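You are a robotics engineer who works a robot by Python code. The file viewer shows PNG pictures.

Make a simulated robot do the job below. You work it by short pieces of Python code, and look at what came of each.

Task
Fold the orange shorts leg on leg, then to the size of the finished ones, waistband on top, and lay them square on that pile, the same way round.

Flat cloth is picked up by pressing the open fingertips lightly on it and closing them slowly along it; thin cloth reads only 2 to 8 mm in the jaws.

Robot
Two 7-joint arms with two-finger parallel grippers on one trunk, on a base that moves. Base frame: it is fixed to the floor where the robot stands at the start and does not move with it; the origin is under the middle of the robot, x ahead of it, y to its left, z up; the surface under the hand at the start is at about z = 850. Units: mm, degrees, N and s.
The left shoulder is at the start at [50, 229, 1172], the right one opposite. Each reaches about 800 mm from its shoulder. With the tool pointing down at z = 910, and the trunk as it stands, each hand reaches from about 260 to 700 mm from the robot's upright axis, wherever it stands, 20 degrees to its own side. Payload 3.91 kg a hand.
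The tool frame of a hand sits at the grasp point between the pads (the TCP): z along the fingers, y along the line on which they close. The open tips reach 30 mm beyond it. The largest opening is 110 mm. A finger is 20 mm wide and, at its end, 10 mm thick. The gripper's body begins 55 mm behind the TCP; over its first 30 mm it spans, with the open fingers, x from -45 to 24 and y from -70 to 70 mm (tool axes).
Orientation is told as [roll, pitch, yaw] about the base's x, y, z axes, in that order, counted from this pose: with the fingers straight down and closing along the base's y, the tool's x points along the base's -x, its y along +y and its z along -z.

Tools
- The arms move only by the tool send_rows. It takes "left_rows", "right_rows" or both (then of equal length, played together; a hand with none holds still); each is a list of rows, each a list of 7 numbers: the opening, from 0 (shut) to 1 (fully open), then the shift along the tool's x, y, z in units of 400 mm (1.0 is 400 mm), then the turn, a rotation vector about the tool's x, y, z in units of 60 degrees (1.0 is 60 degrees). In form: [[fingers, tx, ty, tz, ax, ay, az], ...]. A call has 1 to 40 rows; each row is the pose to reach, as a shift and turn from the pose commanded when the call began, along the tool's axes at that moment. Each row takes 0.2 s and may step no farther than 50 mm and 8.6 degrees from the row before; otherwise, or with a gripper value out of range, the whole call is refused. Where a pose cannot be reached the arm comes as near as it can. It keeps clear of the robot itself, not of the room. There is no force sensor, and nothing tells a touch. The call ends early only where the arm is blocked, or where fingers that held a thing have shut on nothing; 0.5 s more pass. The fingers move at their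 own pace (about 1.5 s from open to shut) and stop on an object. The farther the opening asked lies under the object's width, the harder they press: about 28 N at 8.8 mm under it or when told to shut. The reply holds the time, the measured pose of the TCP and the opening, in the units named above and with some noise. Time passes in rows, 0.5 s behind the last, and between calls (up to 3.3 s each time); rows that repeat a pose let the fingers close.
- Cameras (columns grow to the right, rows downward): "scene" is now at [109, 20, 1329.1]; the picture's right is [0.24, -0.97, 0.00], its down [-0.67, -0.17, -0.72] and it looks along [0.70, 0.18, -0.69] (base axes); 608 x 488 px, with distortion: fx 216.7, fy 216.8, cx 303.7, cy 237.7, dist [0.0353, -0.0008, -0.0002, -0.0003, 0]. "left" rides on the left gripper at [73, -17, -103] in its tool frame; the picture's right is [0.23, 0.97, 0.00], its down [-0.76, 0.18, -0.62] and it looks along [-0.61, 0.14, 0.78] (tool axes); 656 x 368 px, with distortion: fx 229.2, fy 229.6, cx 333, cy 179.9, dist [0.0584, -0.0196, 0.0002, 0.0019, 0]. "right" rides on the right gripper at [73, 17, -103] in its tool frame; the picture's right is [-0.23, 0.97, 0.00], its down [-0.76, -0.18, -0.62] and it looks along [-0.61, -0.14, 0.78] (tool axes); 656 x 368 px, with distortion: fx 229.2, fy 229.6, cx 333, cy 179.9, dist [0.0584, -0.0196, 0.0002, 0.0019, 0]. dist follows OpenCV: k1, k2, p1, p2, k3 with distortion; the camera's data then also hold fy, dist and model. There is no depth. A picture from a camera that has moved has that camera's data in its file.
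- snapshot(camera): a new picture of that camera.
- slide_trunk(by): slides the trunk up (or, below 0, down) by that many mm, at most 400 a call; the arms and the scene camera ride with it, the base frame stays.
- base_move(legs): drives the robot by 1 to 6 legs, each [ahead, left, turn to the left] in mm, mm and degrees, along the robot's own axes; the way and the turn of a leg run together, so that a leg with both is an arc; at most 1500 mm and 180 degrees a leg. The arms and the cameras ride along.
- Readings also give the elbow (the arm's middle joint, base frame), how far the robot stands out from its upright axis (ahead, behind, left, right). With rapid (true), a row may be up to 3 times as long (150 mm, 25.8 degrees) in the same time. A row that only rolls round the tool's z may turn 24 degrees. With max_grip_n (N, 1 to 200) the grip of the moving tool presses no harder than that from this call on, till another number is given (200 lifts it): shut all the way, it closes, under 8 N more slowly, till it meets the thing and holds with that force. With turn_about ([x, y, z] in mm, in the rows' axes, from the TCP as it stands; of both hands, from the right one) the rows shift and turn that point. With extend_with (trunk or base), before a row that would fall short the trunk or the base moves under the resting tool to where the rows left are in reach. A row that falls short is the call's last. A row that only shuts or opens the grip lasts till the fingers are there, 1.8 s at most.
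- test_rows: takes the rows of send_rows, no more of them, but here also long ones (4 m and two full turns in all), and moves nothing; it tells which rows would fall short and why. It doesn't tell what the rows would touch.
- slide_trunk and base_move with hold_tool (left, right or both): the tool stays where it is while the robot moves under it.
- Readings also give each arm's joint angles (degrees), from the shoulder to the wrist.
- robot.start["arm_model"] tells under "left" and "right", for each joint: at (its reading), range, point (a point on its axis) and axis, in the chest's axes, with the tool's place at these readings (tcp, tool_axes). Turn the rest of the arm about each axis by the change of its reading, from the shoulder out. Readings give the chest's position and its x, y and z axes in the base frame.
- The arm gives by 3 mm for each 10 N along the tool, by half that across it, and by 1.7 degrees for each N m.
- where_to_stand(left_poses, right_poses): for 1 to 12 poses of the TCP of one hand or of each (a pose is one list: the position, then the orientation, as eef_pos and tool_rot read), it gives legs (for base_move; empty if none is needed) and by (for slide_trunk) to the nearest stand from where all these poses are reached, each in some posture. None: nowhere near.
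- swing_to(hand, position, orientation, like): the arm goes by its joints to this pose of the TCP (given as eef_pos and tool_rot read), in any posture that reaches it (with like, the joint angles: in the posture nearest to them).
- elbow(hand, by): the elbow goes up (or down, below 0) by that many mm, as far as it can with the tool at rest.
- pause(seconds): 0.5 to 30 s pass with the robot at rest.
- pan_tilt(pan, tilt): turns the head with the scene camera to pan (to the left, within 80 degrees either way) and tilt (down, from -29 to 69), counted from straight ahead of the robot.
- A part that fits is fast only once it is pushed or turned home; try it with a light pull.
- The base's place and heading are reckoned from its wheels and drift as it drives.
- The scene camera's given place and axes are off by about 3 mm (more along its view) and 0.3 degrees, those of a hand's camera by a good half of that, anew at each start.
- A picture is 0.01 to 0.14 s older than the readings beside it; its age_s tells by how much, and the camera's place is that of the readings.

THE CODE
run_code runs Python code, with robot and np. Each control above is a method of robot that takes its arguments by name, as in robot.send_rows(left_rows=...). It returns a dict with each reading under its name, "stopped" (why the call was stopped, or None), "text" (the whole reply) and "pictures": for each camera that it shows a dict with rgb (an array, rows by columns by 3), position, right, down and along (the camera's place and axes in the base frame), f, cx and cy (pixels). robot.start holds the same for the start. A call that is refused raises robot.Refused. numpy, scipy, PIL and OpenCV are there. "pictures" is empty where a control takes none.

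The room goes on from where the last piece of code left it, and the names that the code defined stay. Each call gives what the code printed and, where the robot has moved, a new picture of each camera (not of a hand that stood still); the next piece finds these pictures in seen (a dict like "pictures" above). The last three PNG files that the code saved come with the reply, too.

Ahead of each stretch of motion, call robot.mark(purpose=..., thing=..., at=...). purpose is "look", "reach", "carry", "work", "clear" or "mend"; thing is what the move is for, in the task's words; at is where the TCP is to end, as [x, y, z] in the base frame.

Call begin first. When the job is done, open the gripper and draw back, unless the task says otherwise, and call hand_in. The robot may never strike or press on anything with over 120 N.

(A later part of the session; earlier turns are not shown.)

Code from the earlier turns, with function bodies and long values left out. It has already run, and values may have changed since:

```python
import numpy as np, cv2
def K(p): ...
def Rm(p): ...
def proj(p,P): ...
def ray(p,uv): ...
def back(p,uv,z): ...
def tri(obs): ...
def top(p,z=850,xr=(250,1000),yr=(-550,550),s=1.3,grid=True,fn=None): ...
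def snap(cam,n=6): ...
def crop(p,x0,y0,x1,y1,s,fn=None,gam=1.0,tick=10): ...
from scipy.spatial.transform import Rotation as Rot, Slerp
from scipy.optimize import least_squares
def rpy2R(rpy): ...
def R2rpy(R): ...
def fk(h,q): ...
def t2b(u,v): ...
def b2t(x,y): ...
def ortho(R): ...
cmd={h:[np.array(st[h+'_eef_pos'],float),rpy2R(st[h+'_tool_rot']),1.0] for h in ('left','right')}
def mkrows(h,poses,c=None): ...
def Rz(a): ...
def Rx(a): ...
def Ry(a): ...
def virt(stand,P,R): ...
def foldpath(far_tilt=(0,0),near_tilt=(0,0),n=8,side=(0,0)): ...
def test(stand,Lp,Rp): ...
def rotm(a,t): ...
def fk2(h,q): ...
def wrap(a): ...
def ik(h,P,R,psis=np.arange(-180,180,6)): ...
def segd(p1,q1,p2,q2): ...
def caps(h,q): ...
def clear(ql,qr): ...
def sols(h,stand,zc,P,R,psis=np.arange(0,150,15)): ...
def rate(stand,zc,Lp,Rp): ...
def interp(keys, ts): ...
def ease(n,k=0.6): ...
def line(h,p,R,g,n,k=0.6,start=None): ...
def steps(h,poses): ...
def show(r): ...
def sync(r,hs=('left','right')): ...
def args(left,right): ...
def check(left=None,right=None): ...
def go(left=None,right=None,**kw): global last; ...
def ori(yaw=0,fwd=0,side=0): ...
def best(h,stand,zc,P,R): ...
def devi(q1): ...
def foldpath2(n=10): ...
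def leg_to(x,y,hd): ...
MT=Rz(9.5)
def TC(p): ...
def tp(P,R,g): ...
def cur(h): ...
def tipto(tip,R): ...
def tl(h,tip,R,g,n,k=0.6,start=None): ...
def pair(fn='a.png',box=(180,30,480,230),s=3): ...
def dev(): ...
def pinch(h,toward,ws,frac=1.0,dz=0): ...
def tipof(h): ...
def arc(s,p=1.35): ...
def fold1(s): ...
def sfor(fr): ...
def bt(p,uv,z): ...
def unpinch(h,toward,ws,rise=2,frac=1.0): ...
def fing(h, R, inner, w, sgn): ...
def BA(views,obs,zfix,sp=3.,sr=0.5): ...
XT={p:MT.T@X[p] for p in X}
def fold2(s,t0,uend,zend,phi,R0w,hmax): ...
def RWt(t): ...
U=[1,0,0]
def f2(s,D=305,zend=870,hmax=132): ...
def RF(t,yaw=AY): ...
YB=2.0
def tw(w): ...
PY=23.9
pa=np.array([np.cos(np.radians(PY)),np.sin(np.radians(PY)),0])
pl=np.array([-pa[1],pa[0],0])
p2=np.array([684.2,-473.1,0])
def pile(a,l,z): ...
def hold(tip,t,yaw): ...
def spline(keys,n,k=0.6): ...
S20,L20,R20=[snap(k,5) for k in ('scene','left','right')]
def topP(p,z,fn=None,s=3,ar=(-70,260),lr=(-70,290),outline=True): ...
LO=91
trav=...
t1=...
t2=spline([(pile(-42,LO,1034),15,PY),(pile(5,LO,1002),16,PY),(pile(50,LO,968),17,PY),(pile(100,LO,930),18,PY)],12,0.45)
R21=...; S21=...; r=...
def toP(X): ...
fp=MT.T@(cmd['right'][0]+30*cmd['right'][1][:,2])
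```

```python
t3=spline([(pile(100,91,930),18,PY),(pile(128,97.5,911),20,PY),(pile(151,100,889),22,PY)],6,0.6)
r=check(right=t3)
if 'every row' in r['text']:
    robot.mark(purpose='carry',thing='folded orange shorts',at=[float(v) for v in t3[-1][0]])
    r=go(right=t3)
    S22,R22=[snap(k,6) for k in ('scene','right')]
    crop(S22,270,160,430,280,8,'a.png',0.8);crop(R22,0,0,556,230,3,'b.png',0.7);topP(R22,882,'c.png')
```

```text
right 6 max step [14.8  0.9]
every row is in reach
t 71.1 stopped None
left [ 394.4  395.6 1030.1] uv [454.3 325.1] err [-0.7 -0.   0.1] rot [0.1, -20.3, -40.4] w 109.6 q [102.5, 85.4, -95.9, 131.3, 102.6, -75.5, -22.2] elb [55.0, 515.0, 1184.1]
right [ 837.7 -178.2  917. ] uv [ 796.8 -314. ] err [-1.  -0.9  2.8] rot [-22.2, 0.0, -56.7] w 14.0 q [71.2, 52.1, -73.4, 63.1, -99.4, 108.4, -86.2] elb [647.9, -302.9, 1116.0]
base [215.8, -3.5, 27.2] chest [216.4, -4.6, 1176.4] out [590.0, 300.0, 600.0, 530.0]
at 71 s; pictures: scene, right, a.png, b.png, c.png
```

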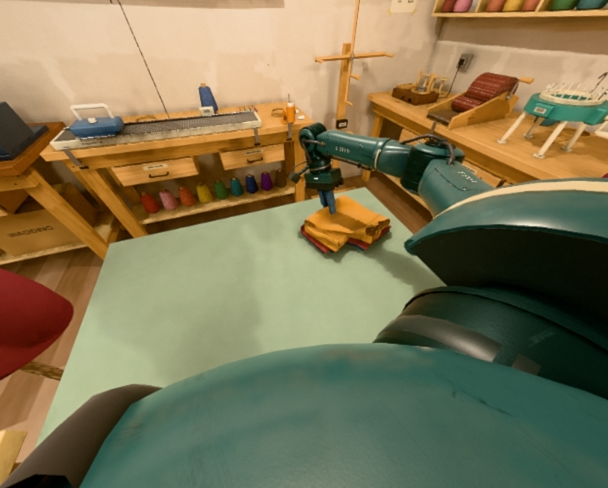

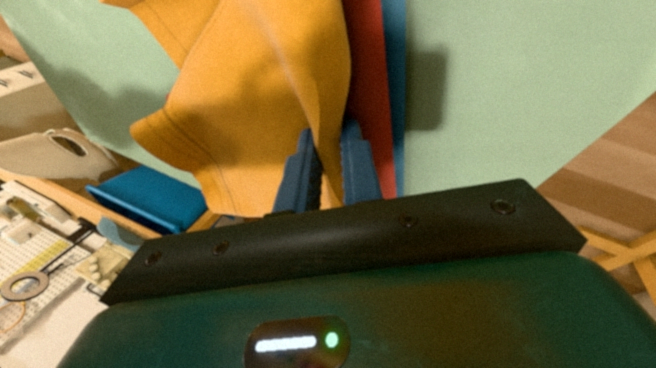

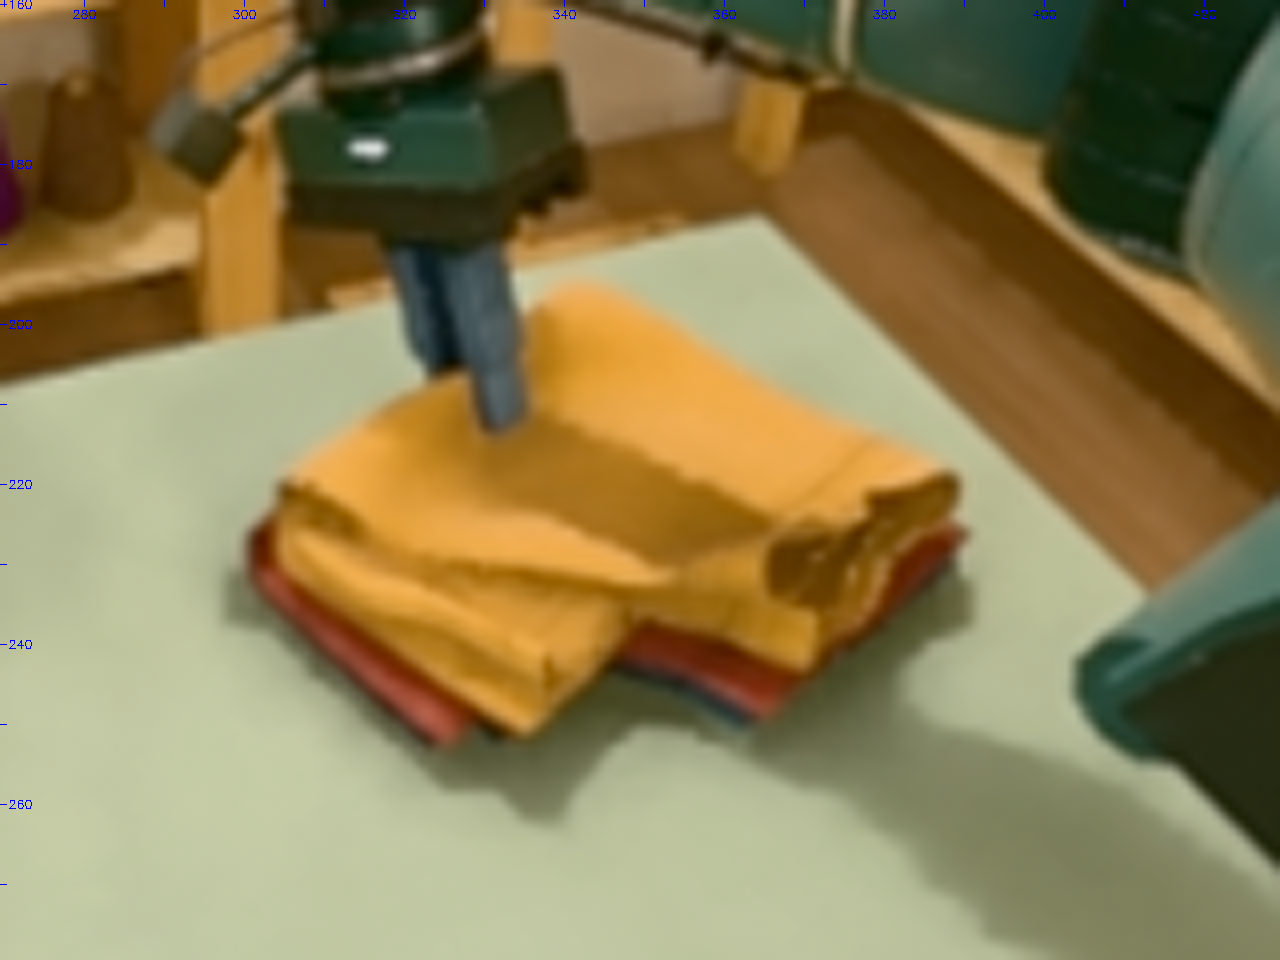

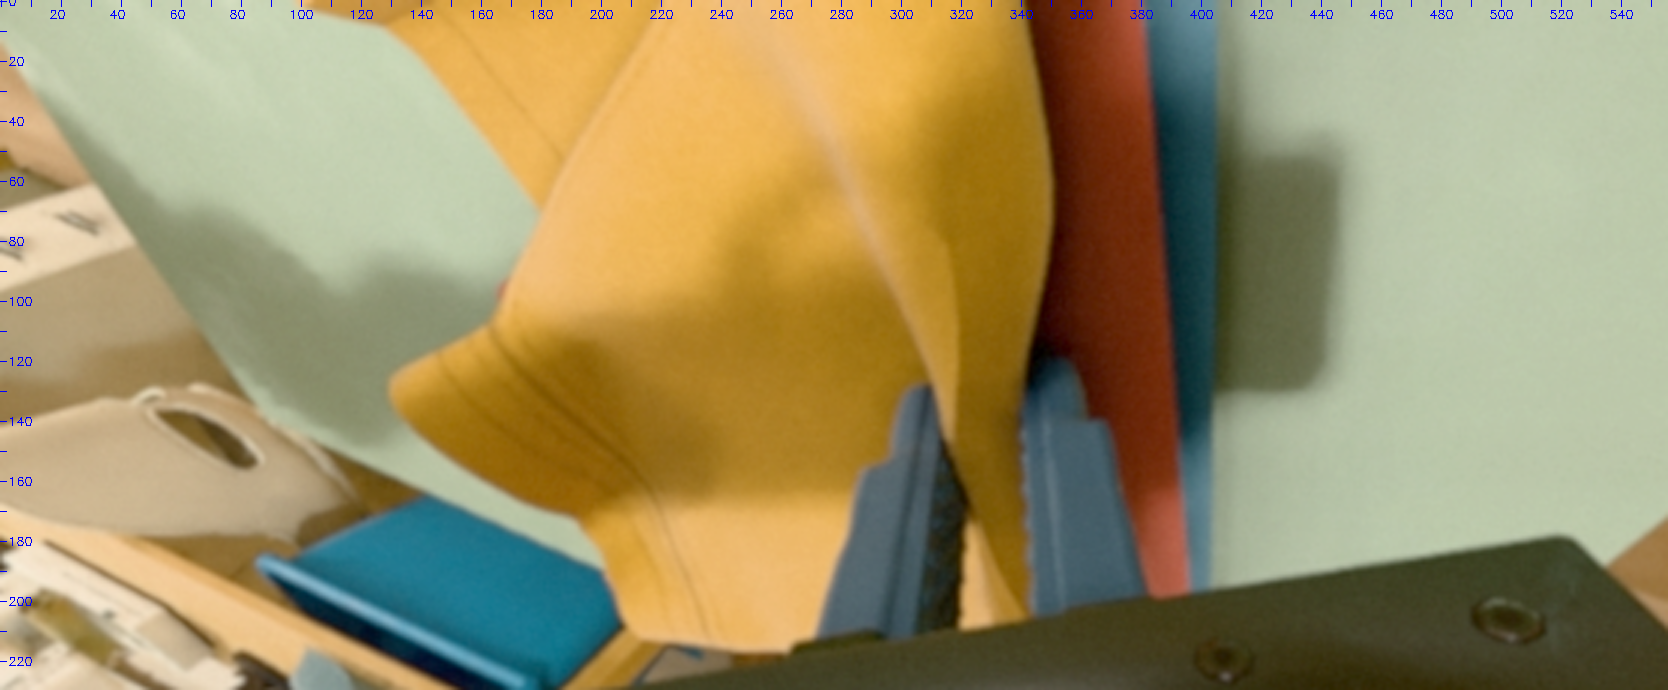

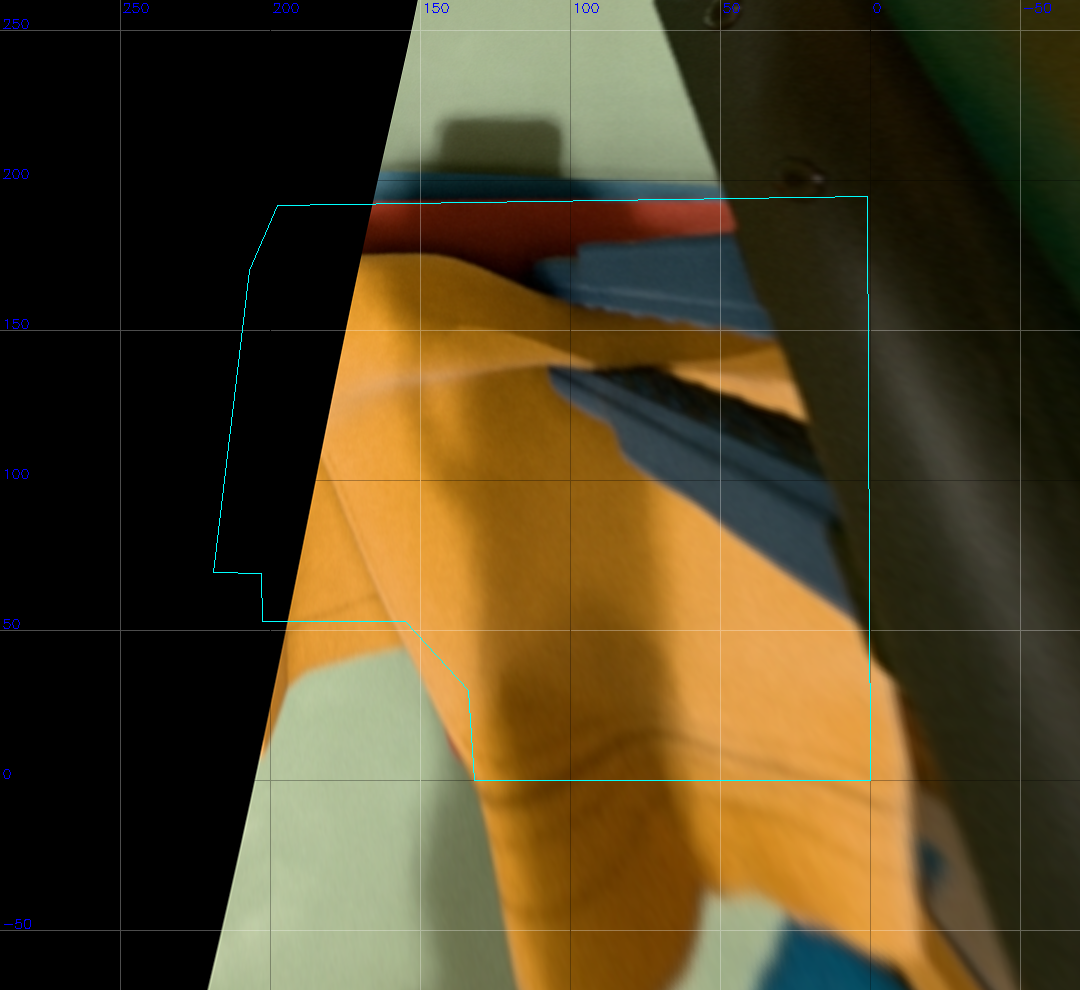

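```python
def calib(p,prs,sp=4.,sr=0.6):
    def cam(d):
        q=dict(p);Rr=Rot.from_rotvec(np.radians(d[3:])).as_matrix();q['position']=p['position']+d[:3]
        for k in ('right','down','along'): q[k]=Rr@p[k]
        return q
    s=least_squares(lambda d:np.r_[np.concatenate([(proj(cam(d),MT@X_)-uv)/0.5 for X_,uv in prs]),d[:3]/sp,d[3:]/sr],np.zeros(6))
    print(s.x.round(2),(s.fun[:-6]*0.5).round(1));return cam(s.x)
off=pl*6
prs=[(XT['p4']+off,(324.7,252.5)),(XT['p1']+off,(364.5,249.3)),(XT['p2']+off,(390.3,226)),(np.array([933.3,-532,850])+off,(365,186.3)),(XT['FL']+off,(107,243.5))]
S22c=calib(S22,prs)
for n,o in {'spine corner':[(S22c,(388.5,219)),(R22,(211,211))],'top wb corner':[(S22c,(366,228)),(R22,(130,130))],'hem/top cross':[(S22c,(347,234)),(R22,(179.5,69))],'top hem corner':[(S22c,(337.5,246)),(R22,(129,10))]}.items():
    X_,e=tri(o);print(n,toP(MT.T@X_),np.round(e,1))
for z in (880,886,892): print(z,'hem corner',toP(bt(S22c,[(335,251.3)],z)),'inner wb corner',toP(bt(S22c,[(370.5,243)],z+4)),'fold left',toP(bt(S22c,[(305,220.5)],z+12)))
topP(S22c,890,'a.png')
```

```text
[ 3.01  0.46 -7.01  0.53  0.08  0.21] [-0.1  0.5  0.3  0.3  0.6  0.  -1.7 -0.4  0.4 -0.5]
spine corner [[  5.7  29.3 911.2]] [0.2 0.2]
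top wb corner [[ 20.1 128.4 927.9]] [4.3 4.3]
hem/top cross [[ 59.  153.5 895.7]] [5.3 5.3]
top hem corner [[ 50.1 193.8 891.9]] [3. 3.]
880 hem corner [[ 49.  207.5 880. ]] inner wb corner [[ -1.3 118.5 884. ]] fold left [[184.3 187.6 892. ]]
886 hem corner [[ 46.1 211.8 886. ]] inner wb corner [[ -3.6 124.1 890. ]] fold left [[179.4 192.3 898. ]]
892 hem corner [[ 43.2 216.1 892. ]] inner wb corner [[ -5.9 129.7 896. ]] fold left [[174.5 197.  904. ]]
at 71 s; pictures: a.png
```

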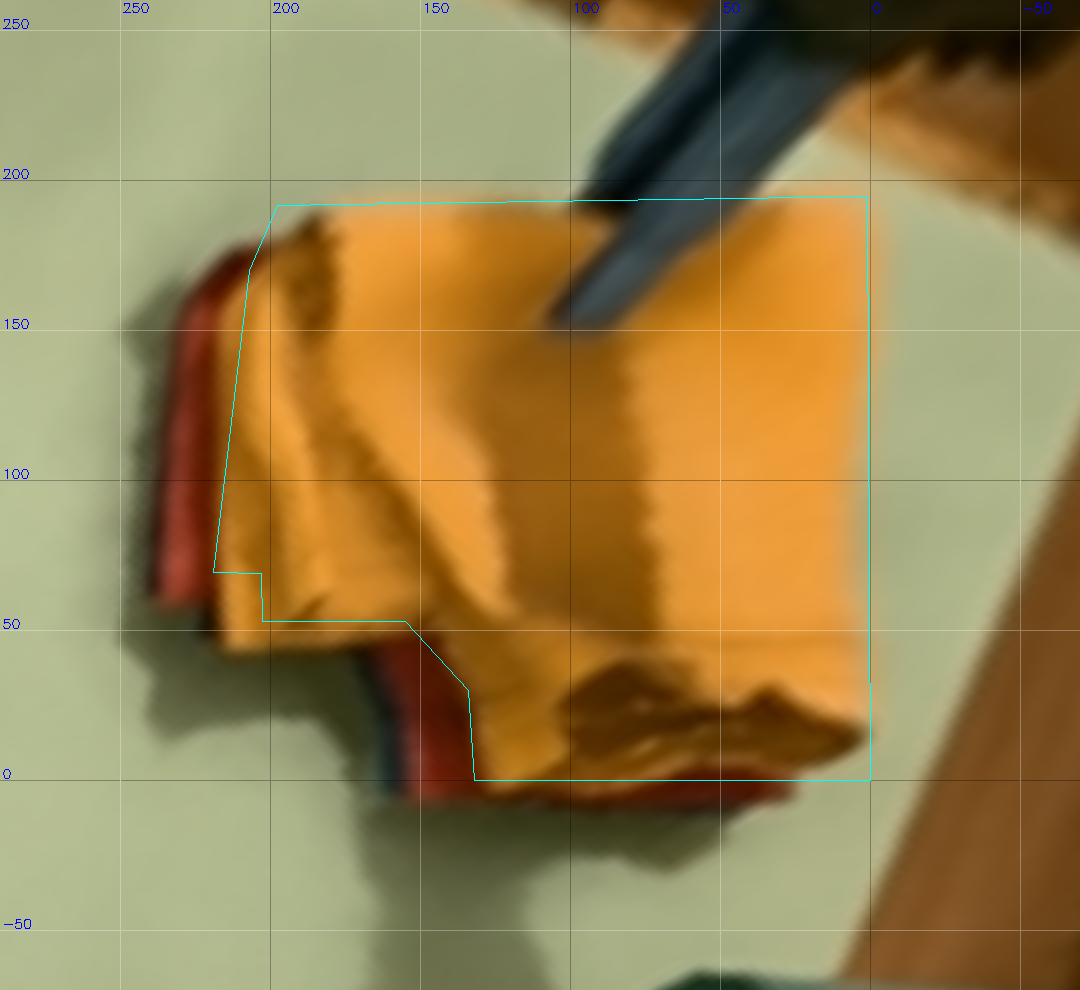

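```python
def fg(a,l,z,t,w,g=None):
    p,R_,g0=fing('right',RF(t,PY),pile(a,l,z),w,U);return p,R_,(g0 if g is None else g)
rel=[fg(154,100,893,22,14,0),fg(155,100,894,17,21),fg(155,100,894,12,31),fg(155,100,894,9,42),fg(155,100,895,7,54),fg(155,100,905,6,58),fg(154,100,925,5,58),fg(152,100,948,4,58)]
r=check(right=rel)
if 'every row' in r['text']:
    robot.mark(purpose='clear',thing='folded orange shorts',at=[float(v) for v in rel[-1][0]])
    r=go(right=rel)
    S23,R23=[snap(k,6) for k in ('scene','right')]
    crop(S23,270,160,430,280,8,'a.png',0.8);crop(R23,0,0,556,230,3,'b.png',0.7);topP(R23,895,'c.png')
```

```text
right 8 max step [23.7  5. ]
every row is in reach
t 73.2 stopped None
left [ 395.2  395.4 1030.2] uv [455.  324.8] err [ 0.1 -0.2  0.2] rot [0.0, -20.2, -40.4] w 109.6 q [102.5, 85.4, -95.9, 131.3, 102.6, -75.5, -22.2] elb [56.1, 515.2, 1184.0]
right [ 851.  -169.4  975.7] uv [ 811.4 -307.5] err [ 0.4  0.1 -0.2] rot [-4.0, 0.0, -56.6] w 57.8 q [73.1, 61.8, -67.1, 79.0, -98.7, 100.2, -81.1] elb [628.2, -347.7, 1136.1]
base [215.9, -3.4, 27.2] chest [217.2, -4.5, 1176.4] out [550.0, 300.0, 600.0, 560.0]
at 73 s; pictures: scene, right, a.png, b.png, c.png
```

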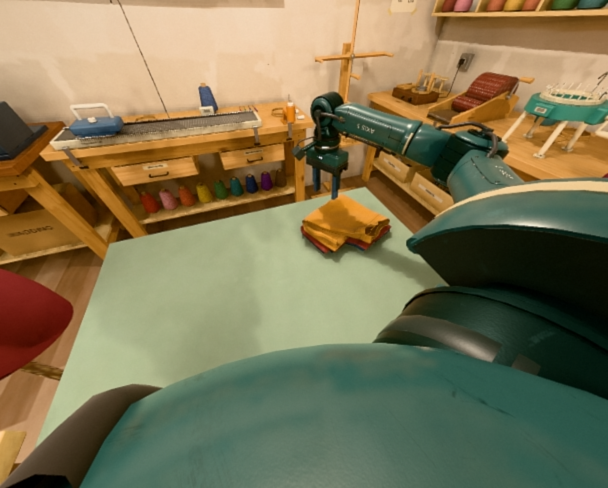

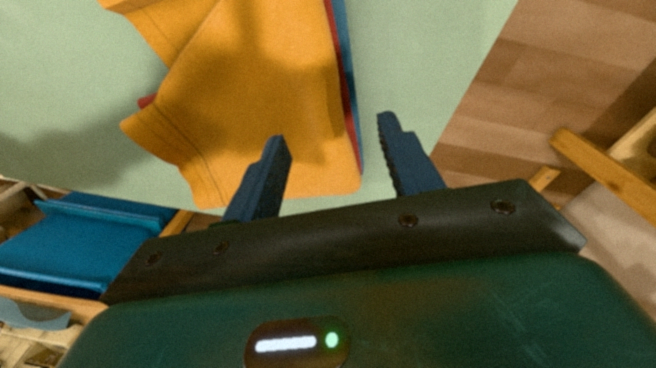

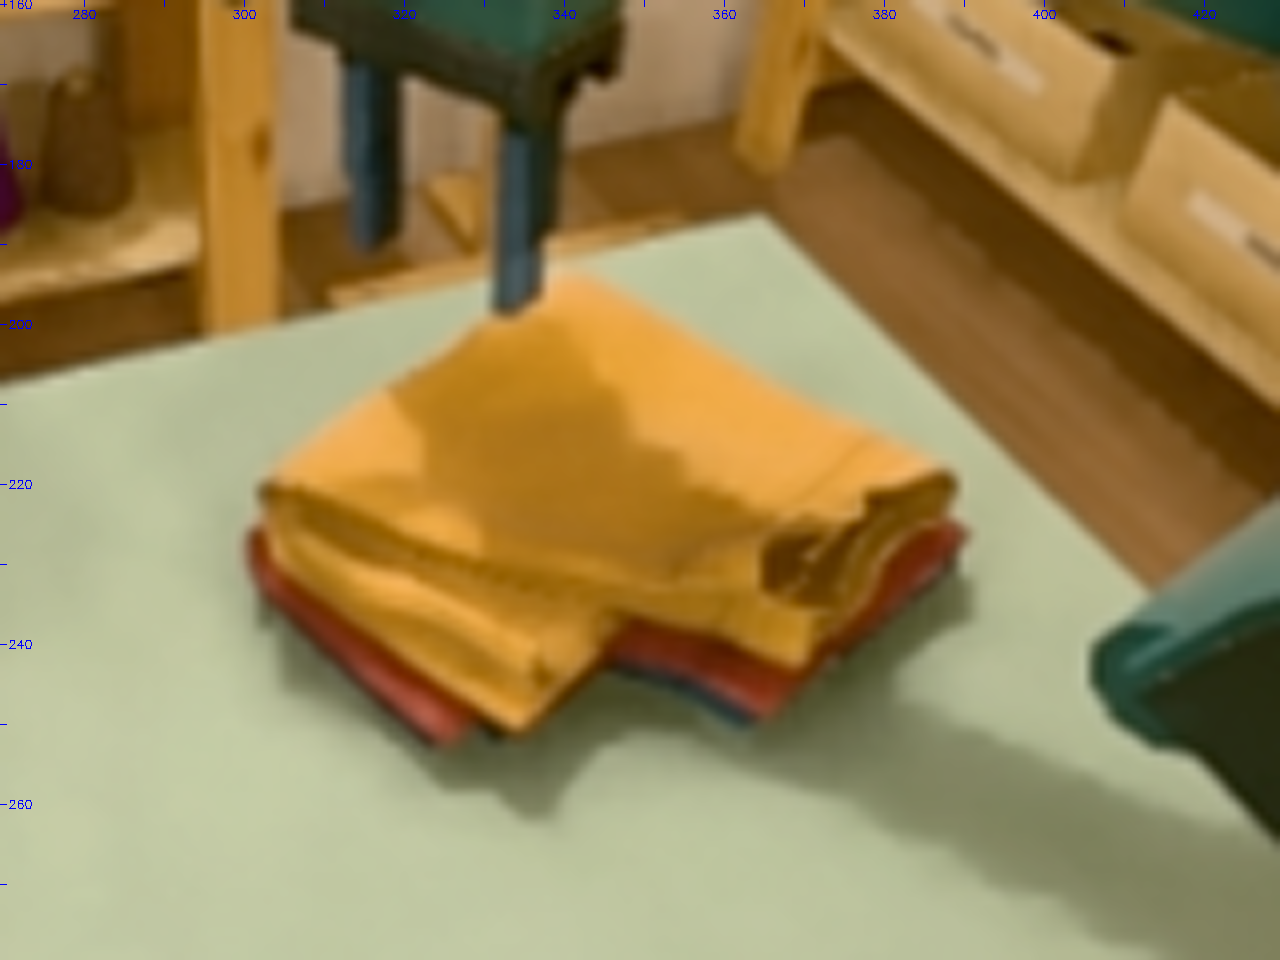

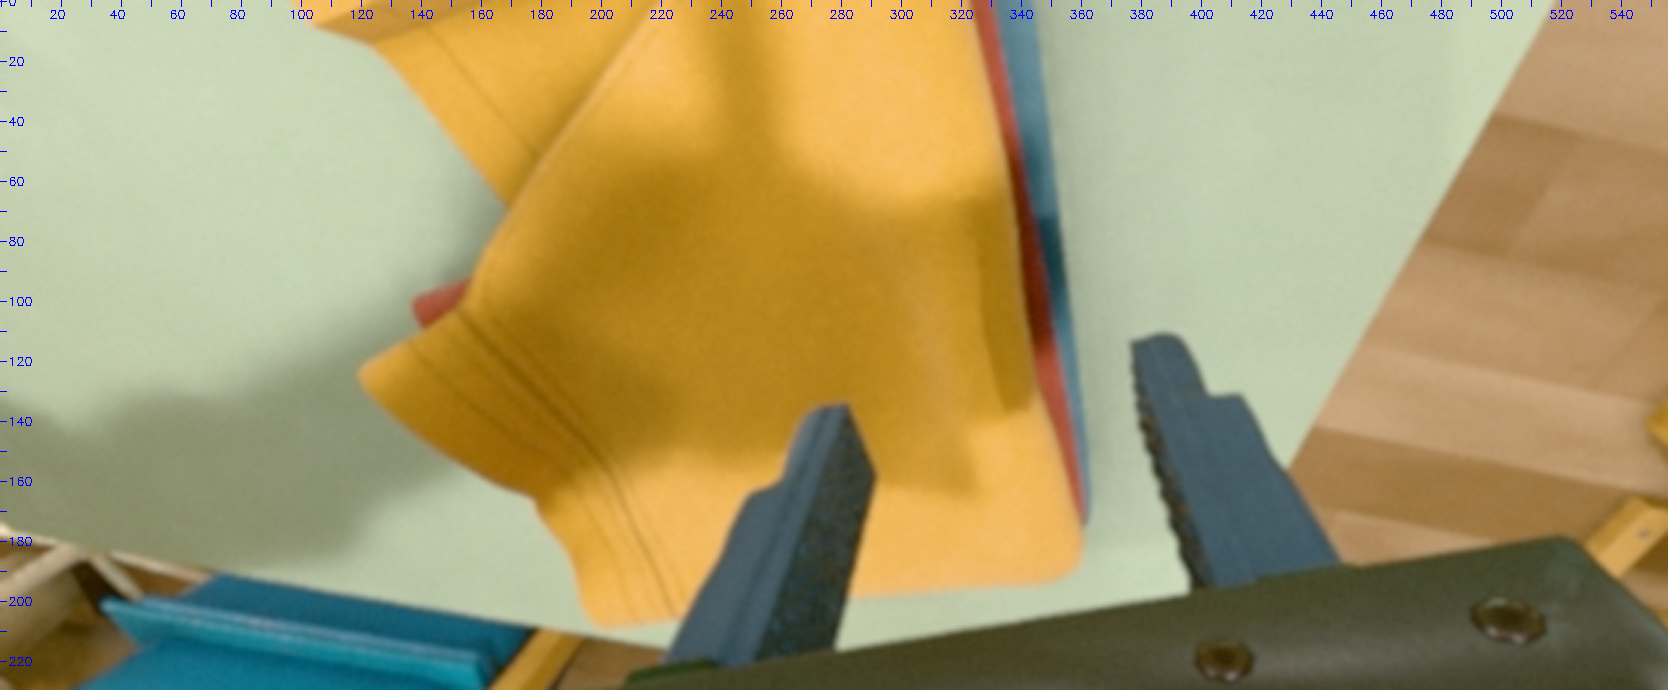

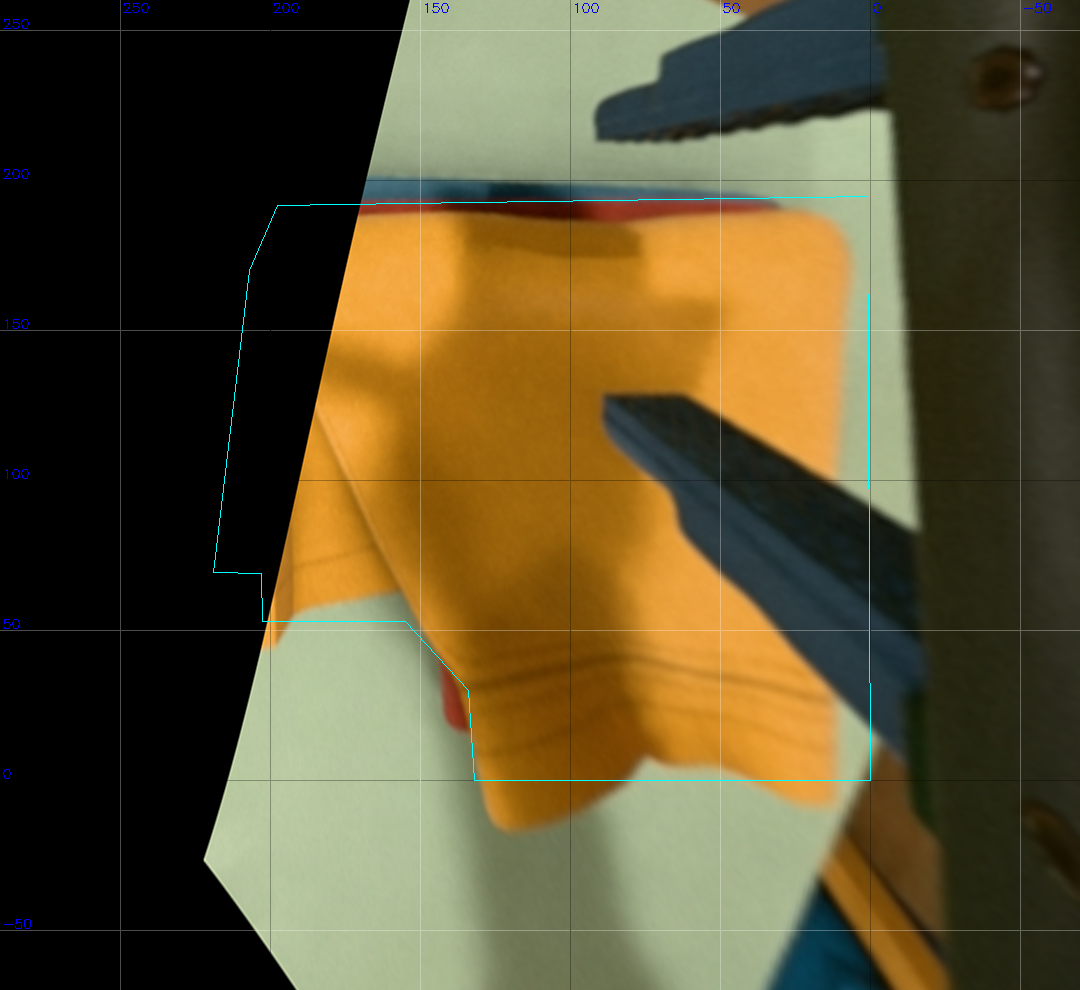

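```python
RPt=Rz(PY)@ori(-180,0)
a1=tl('right',pile(40,76,950),RPt,62/110,13,0.3)
r=check(right=a1+tl('right',pile(20,76,891),RPt,62/110,5,start=a1[-1]))
if 'every row' in r['text'] and steps('right',a1)[1]<8.6:
    robot.mark(purpose='reach',thing='waistband of the orange shorts',at=[float(v) for v in a1[-1][0]])
    r=go(right=a1)
    S24,R24=[snap(k,5) for k in ('scene','right')]
    crop(R24,60,0,616,230,3,'b.png',0.7);topP(R24,910,'c.png')
```

```text
right 18 max step [16.5  8.1]
every row is in reach
t 76.2 stopped None
left [ 395.   395.3 1030.3] uv [454.8 324.7] err [-0.1 -0.3  0.3] rot [0.1, -20.2, -40.4] w 109.6 q [102.5, 85.4, -95.9, 131.3, 102.6, -75.5, -22.2] elb [55.0, 514.9, 1184.1]
right [ 743.9 -268.1  980.3] uv [ 689.4 -387.2] err [-0.6  0.1  0.3] rot [0.0, 0.0, -146.8] w 60.8 q [61.8, 93.2, -64.1, 109.0, -89.3, 87.4, 10.2] elb [513.1, -459.1, 1184.0]
base [215.9, -3.4, 27.2] chest [217.0, -4.5, 1176.4] out [450.0, 300.0, 600.0, 600.0]
at 76 s; pictures: scene, right, b.png, c.png
```

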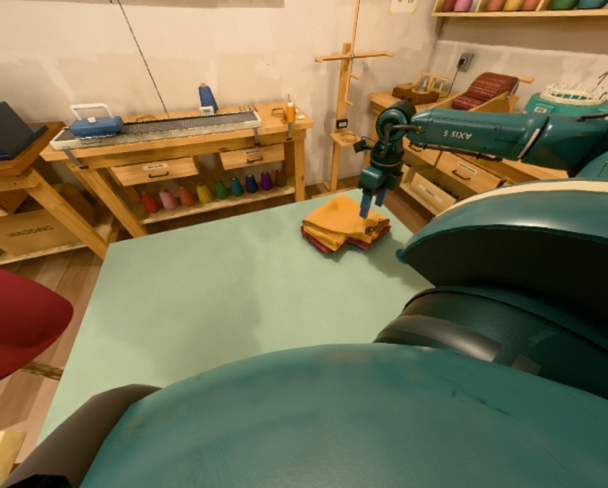

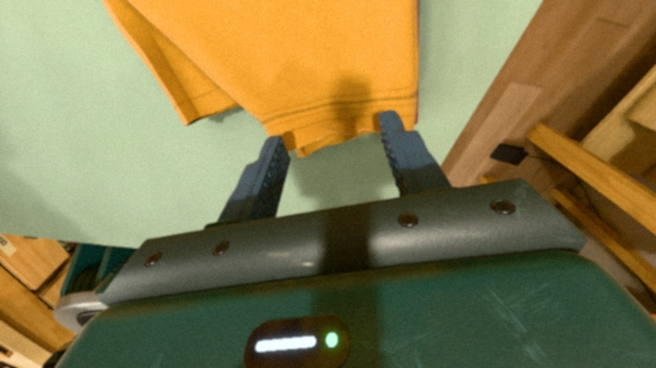

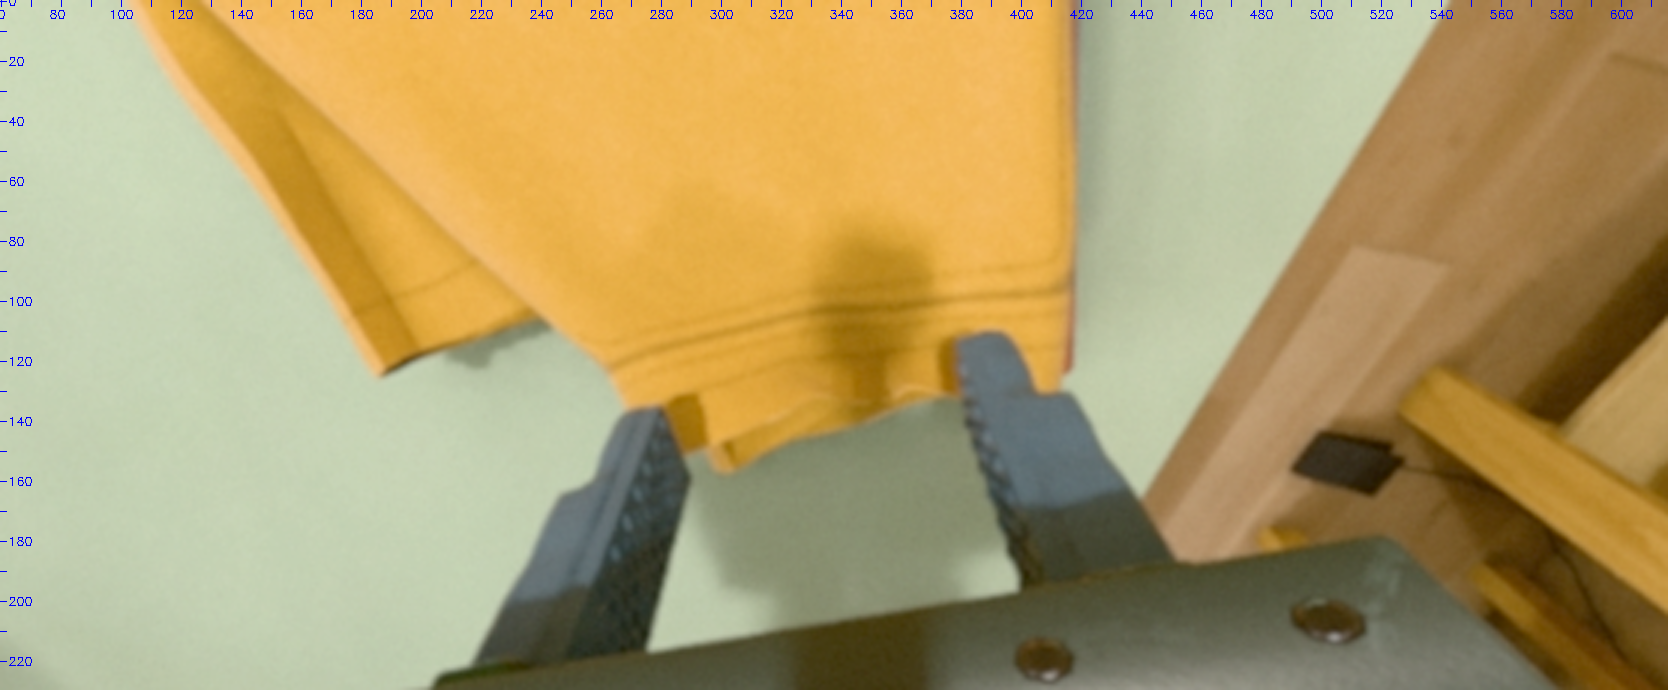

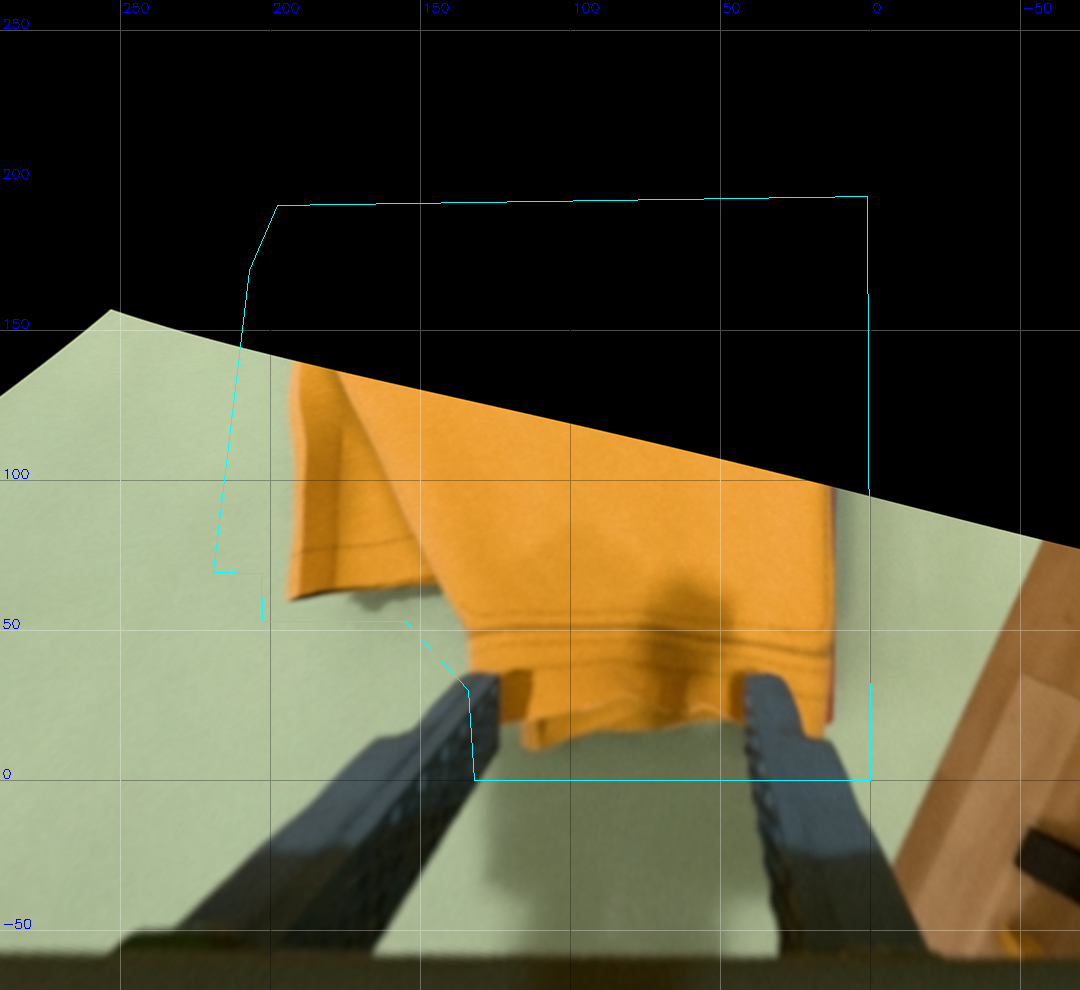

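```python
def pt(a,z,w=62): return tp(tipto(pile(a,78,z),RPt),RPt,w/110)
pat=[pt(38,938),pt(33,922),pt(28,908),pt(25,898),pt(24,892),pt(24,890)]
robot.mark(purpose='work',thing='pat the waistband of the orange shorts flat',at=[float(v) for v in pat[-1][0]])
r=go(right=pat)
S25,R25=[snap(k,5) for k in ('scene','right')]
crop(S25,270,160,430,280,8,'a.png',0.8);crop(R25,60,0,616,230,3,'b.png',0.7)
```

```text
t 77.7 stopped None
left [ 395.2  395.5 1030.2] uv [455.1 324.8] err [ 0.1 -0.1  0.2] rot [0.0, -20.2, -40.3] w 109.6 q [102.5, 85.4, -95.9, 131.3, 102.6, -75.5, -22.2] elb [56.0, 515.1, 1184.1]
right [ 730.1 -275.2  920.3] uv [ 674.7 -391.9] err [0.1 0.2 0.3] rot [0.0, 0.0, -146.6] w 60.8 q [55.5, 94.7, -70.0, 110.5, -92.5, 75.6, 10.5] elb [507.1, -462.1, 1186.1]
base [215.9, -3.4, 27.2] chest [217.2, -4.4, 1176.4] out [430.0, 300.0, 600.0, 600.0]
at 78 s; pictures: scene, right, a.png, b.png
```

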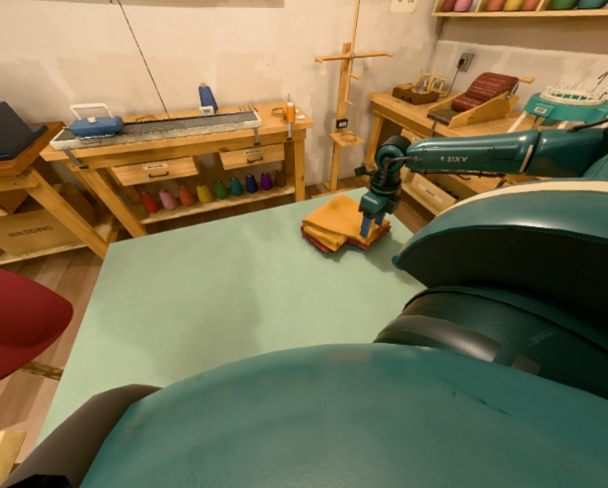

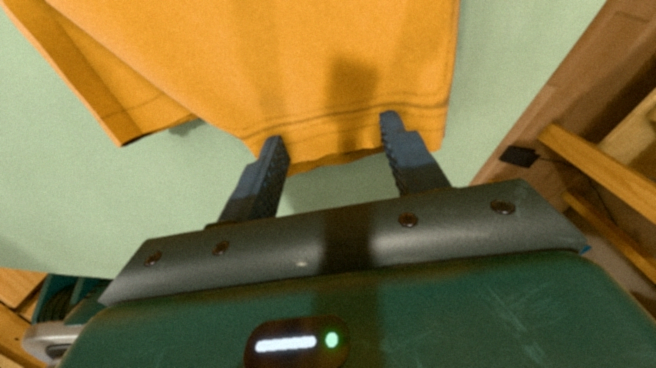

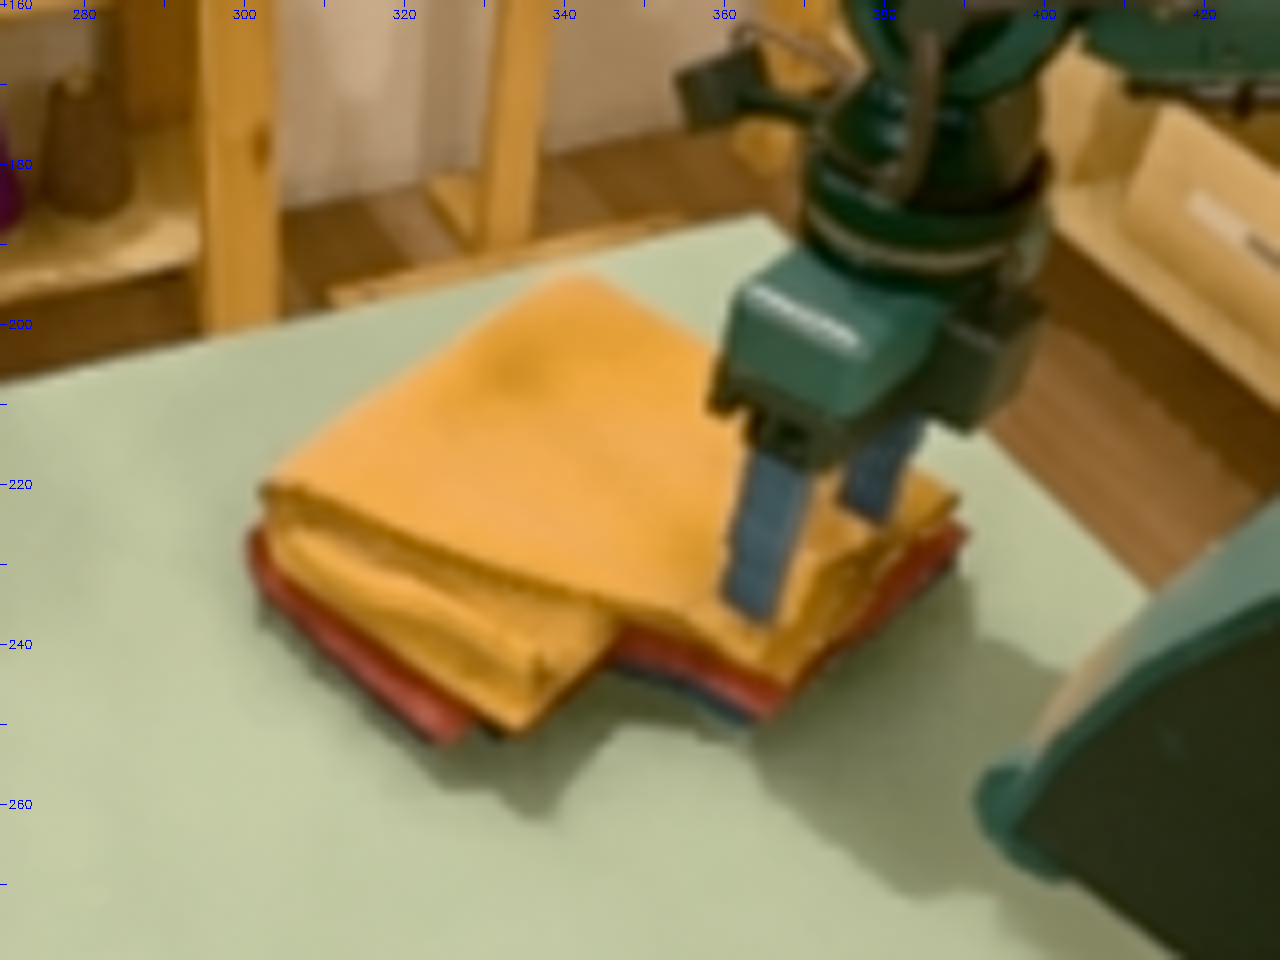

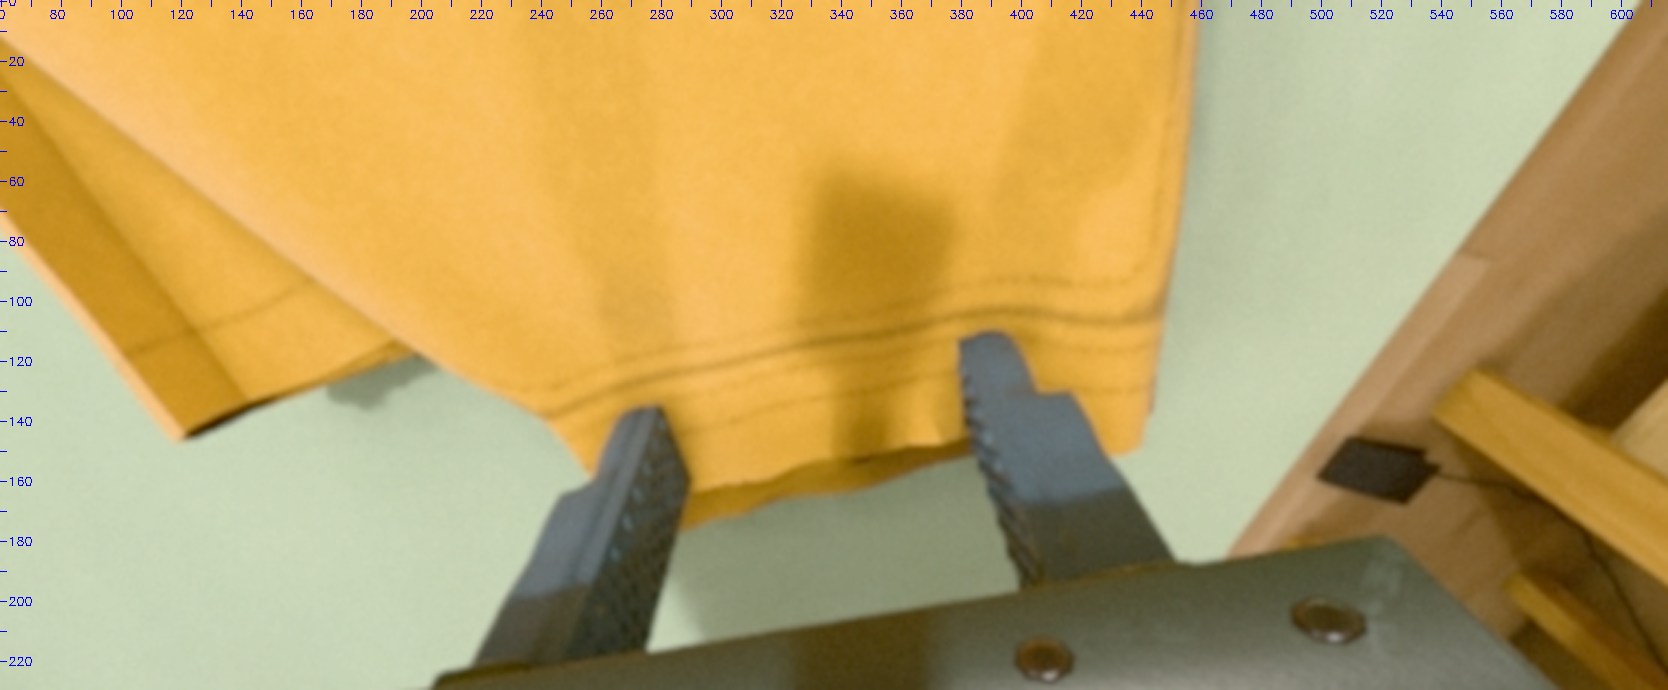

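```python
RE=Rz(PY)@ori(-180,40)
up=[pt(24,886.5),pt(24,886.5),pt(24,893),pt(24,912),pt(22,940,70)]
up+=tl('right',pile(0,95,1075),RE,1.0,8,0.5,start=up[-1])
r=check(right=up)
if 'every row' in r['text'] and steps('right',up)[1]<8.6:
    robot.mark(purpose='work',thing='pat the waistband of the orange shorts flat',at=[float(v) for v in up[1][0]])
    robot.mark(purpose='clear',thing='folded orange shorts',at=[float(v) for v in up[-1][0]])
    r=go(right=up,max_grip_n=200)
    S26,R26=[snap(k,6) for k in ('scene','right')]
    crop(S26,270,160,430,280,8,'a.png',0.8);crop(R26,160,0,500,200,4,'b.png',0.8);topP(R26,895,'c.png')
```

```text
right 13 max step [28.1  6.3]
every row is in reach
t 80.7 stopped None
left [ 395.1  395.4 1030.3] uv [454.9 324.8] err [-0.  -0.2  0.3] rot [0.0, -20.2, -40.4] w 109.6 q [102.5, 85.4, -95.9, 131.3, 102.6, -75.5, -22.2] elb [54.9, 515.2, 1184.0]
right [ 683.6 -285.  1098.4] uv [ 627.2 -393.9] err [-0.9 -0.   0.4] rot [0.1, 39.9, -146.6] w 109.9 q [80.8, 130.5, -70.3, 132.8, -75.3, 55.2, -2.7] elb [316.9, -489.9, 1213.0]
base [215.9, -3.4, 27.2] chest [217.1, -4.5, 1176.6] out [410.0, 300.0, 600.0, 540.0]
at 81 s; pictures: scene, right, a.png, b.png, c.png
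```

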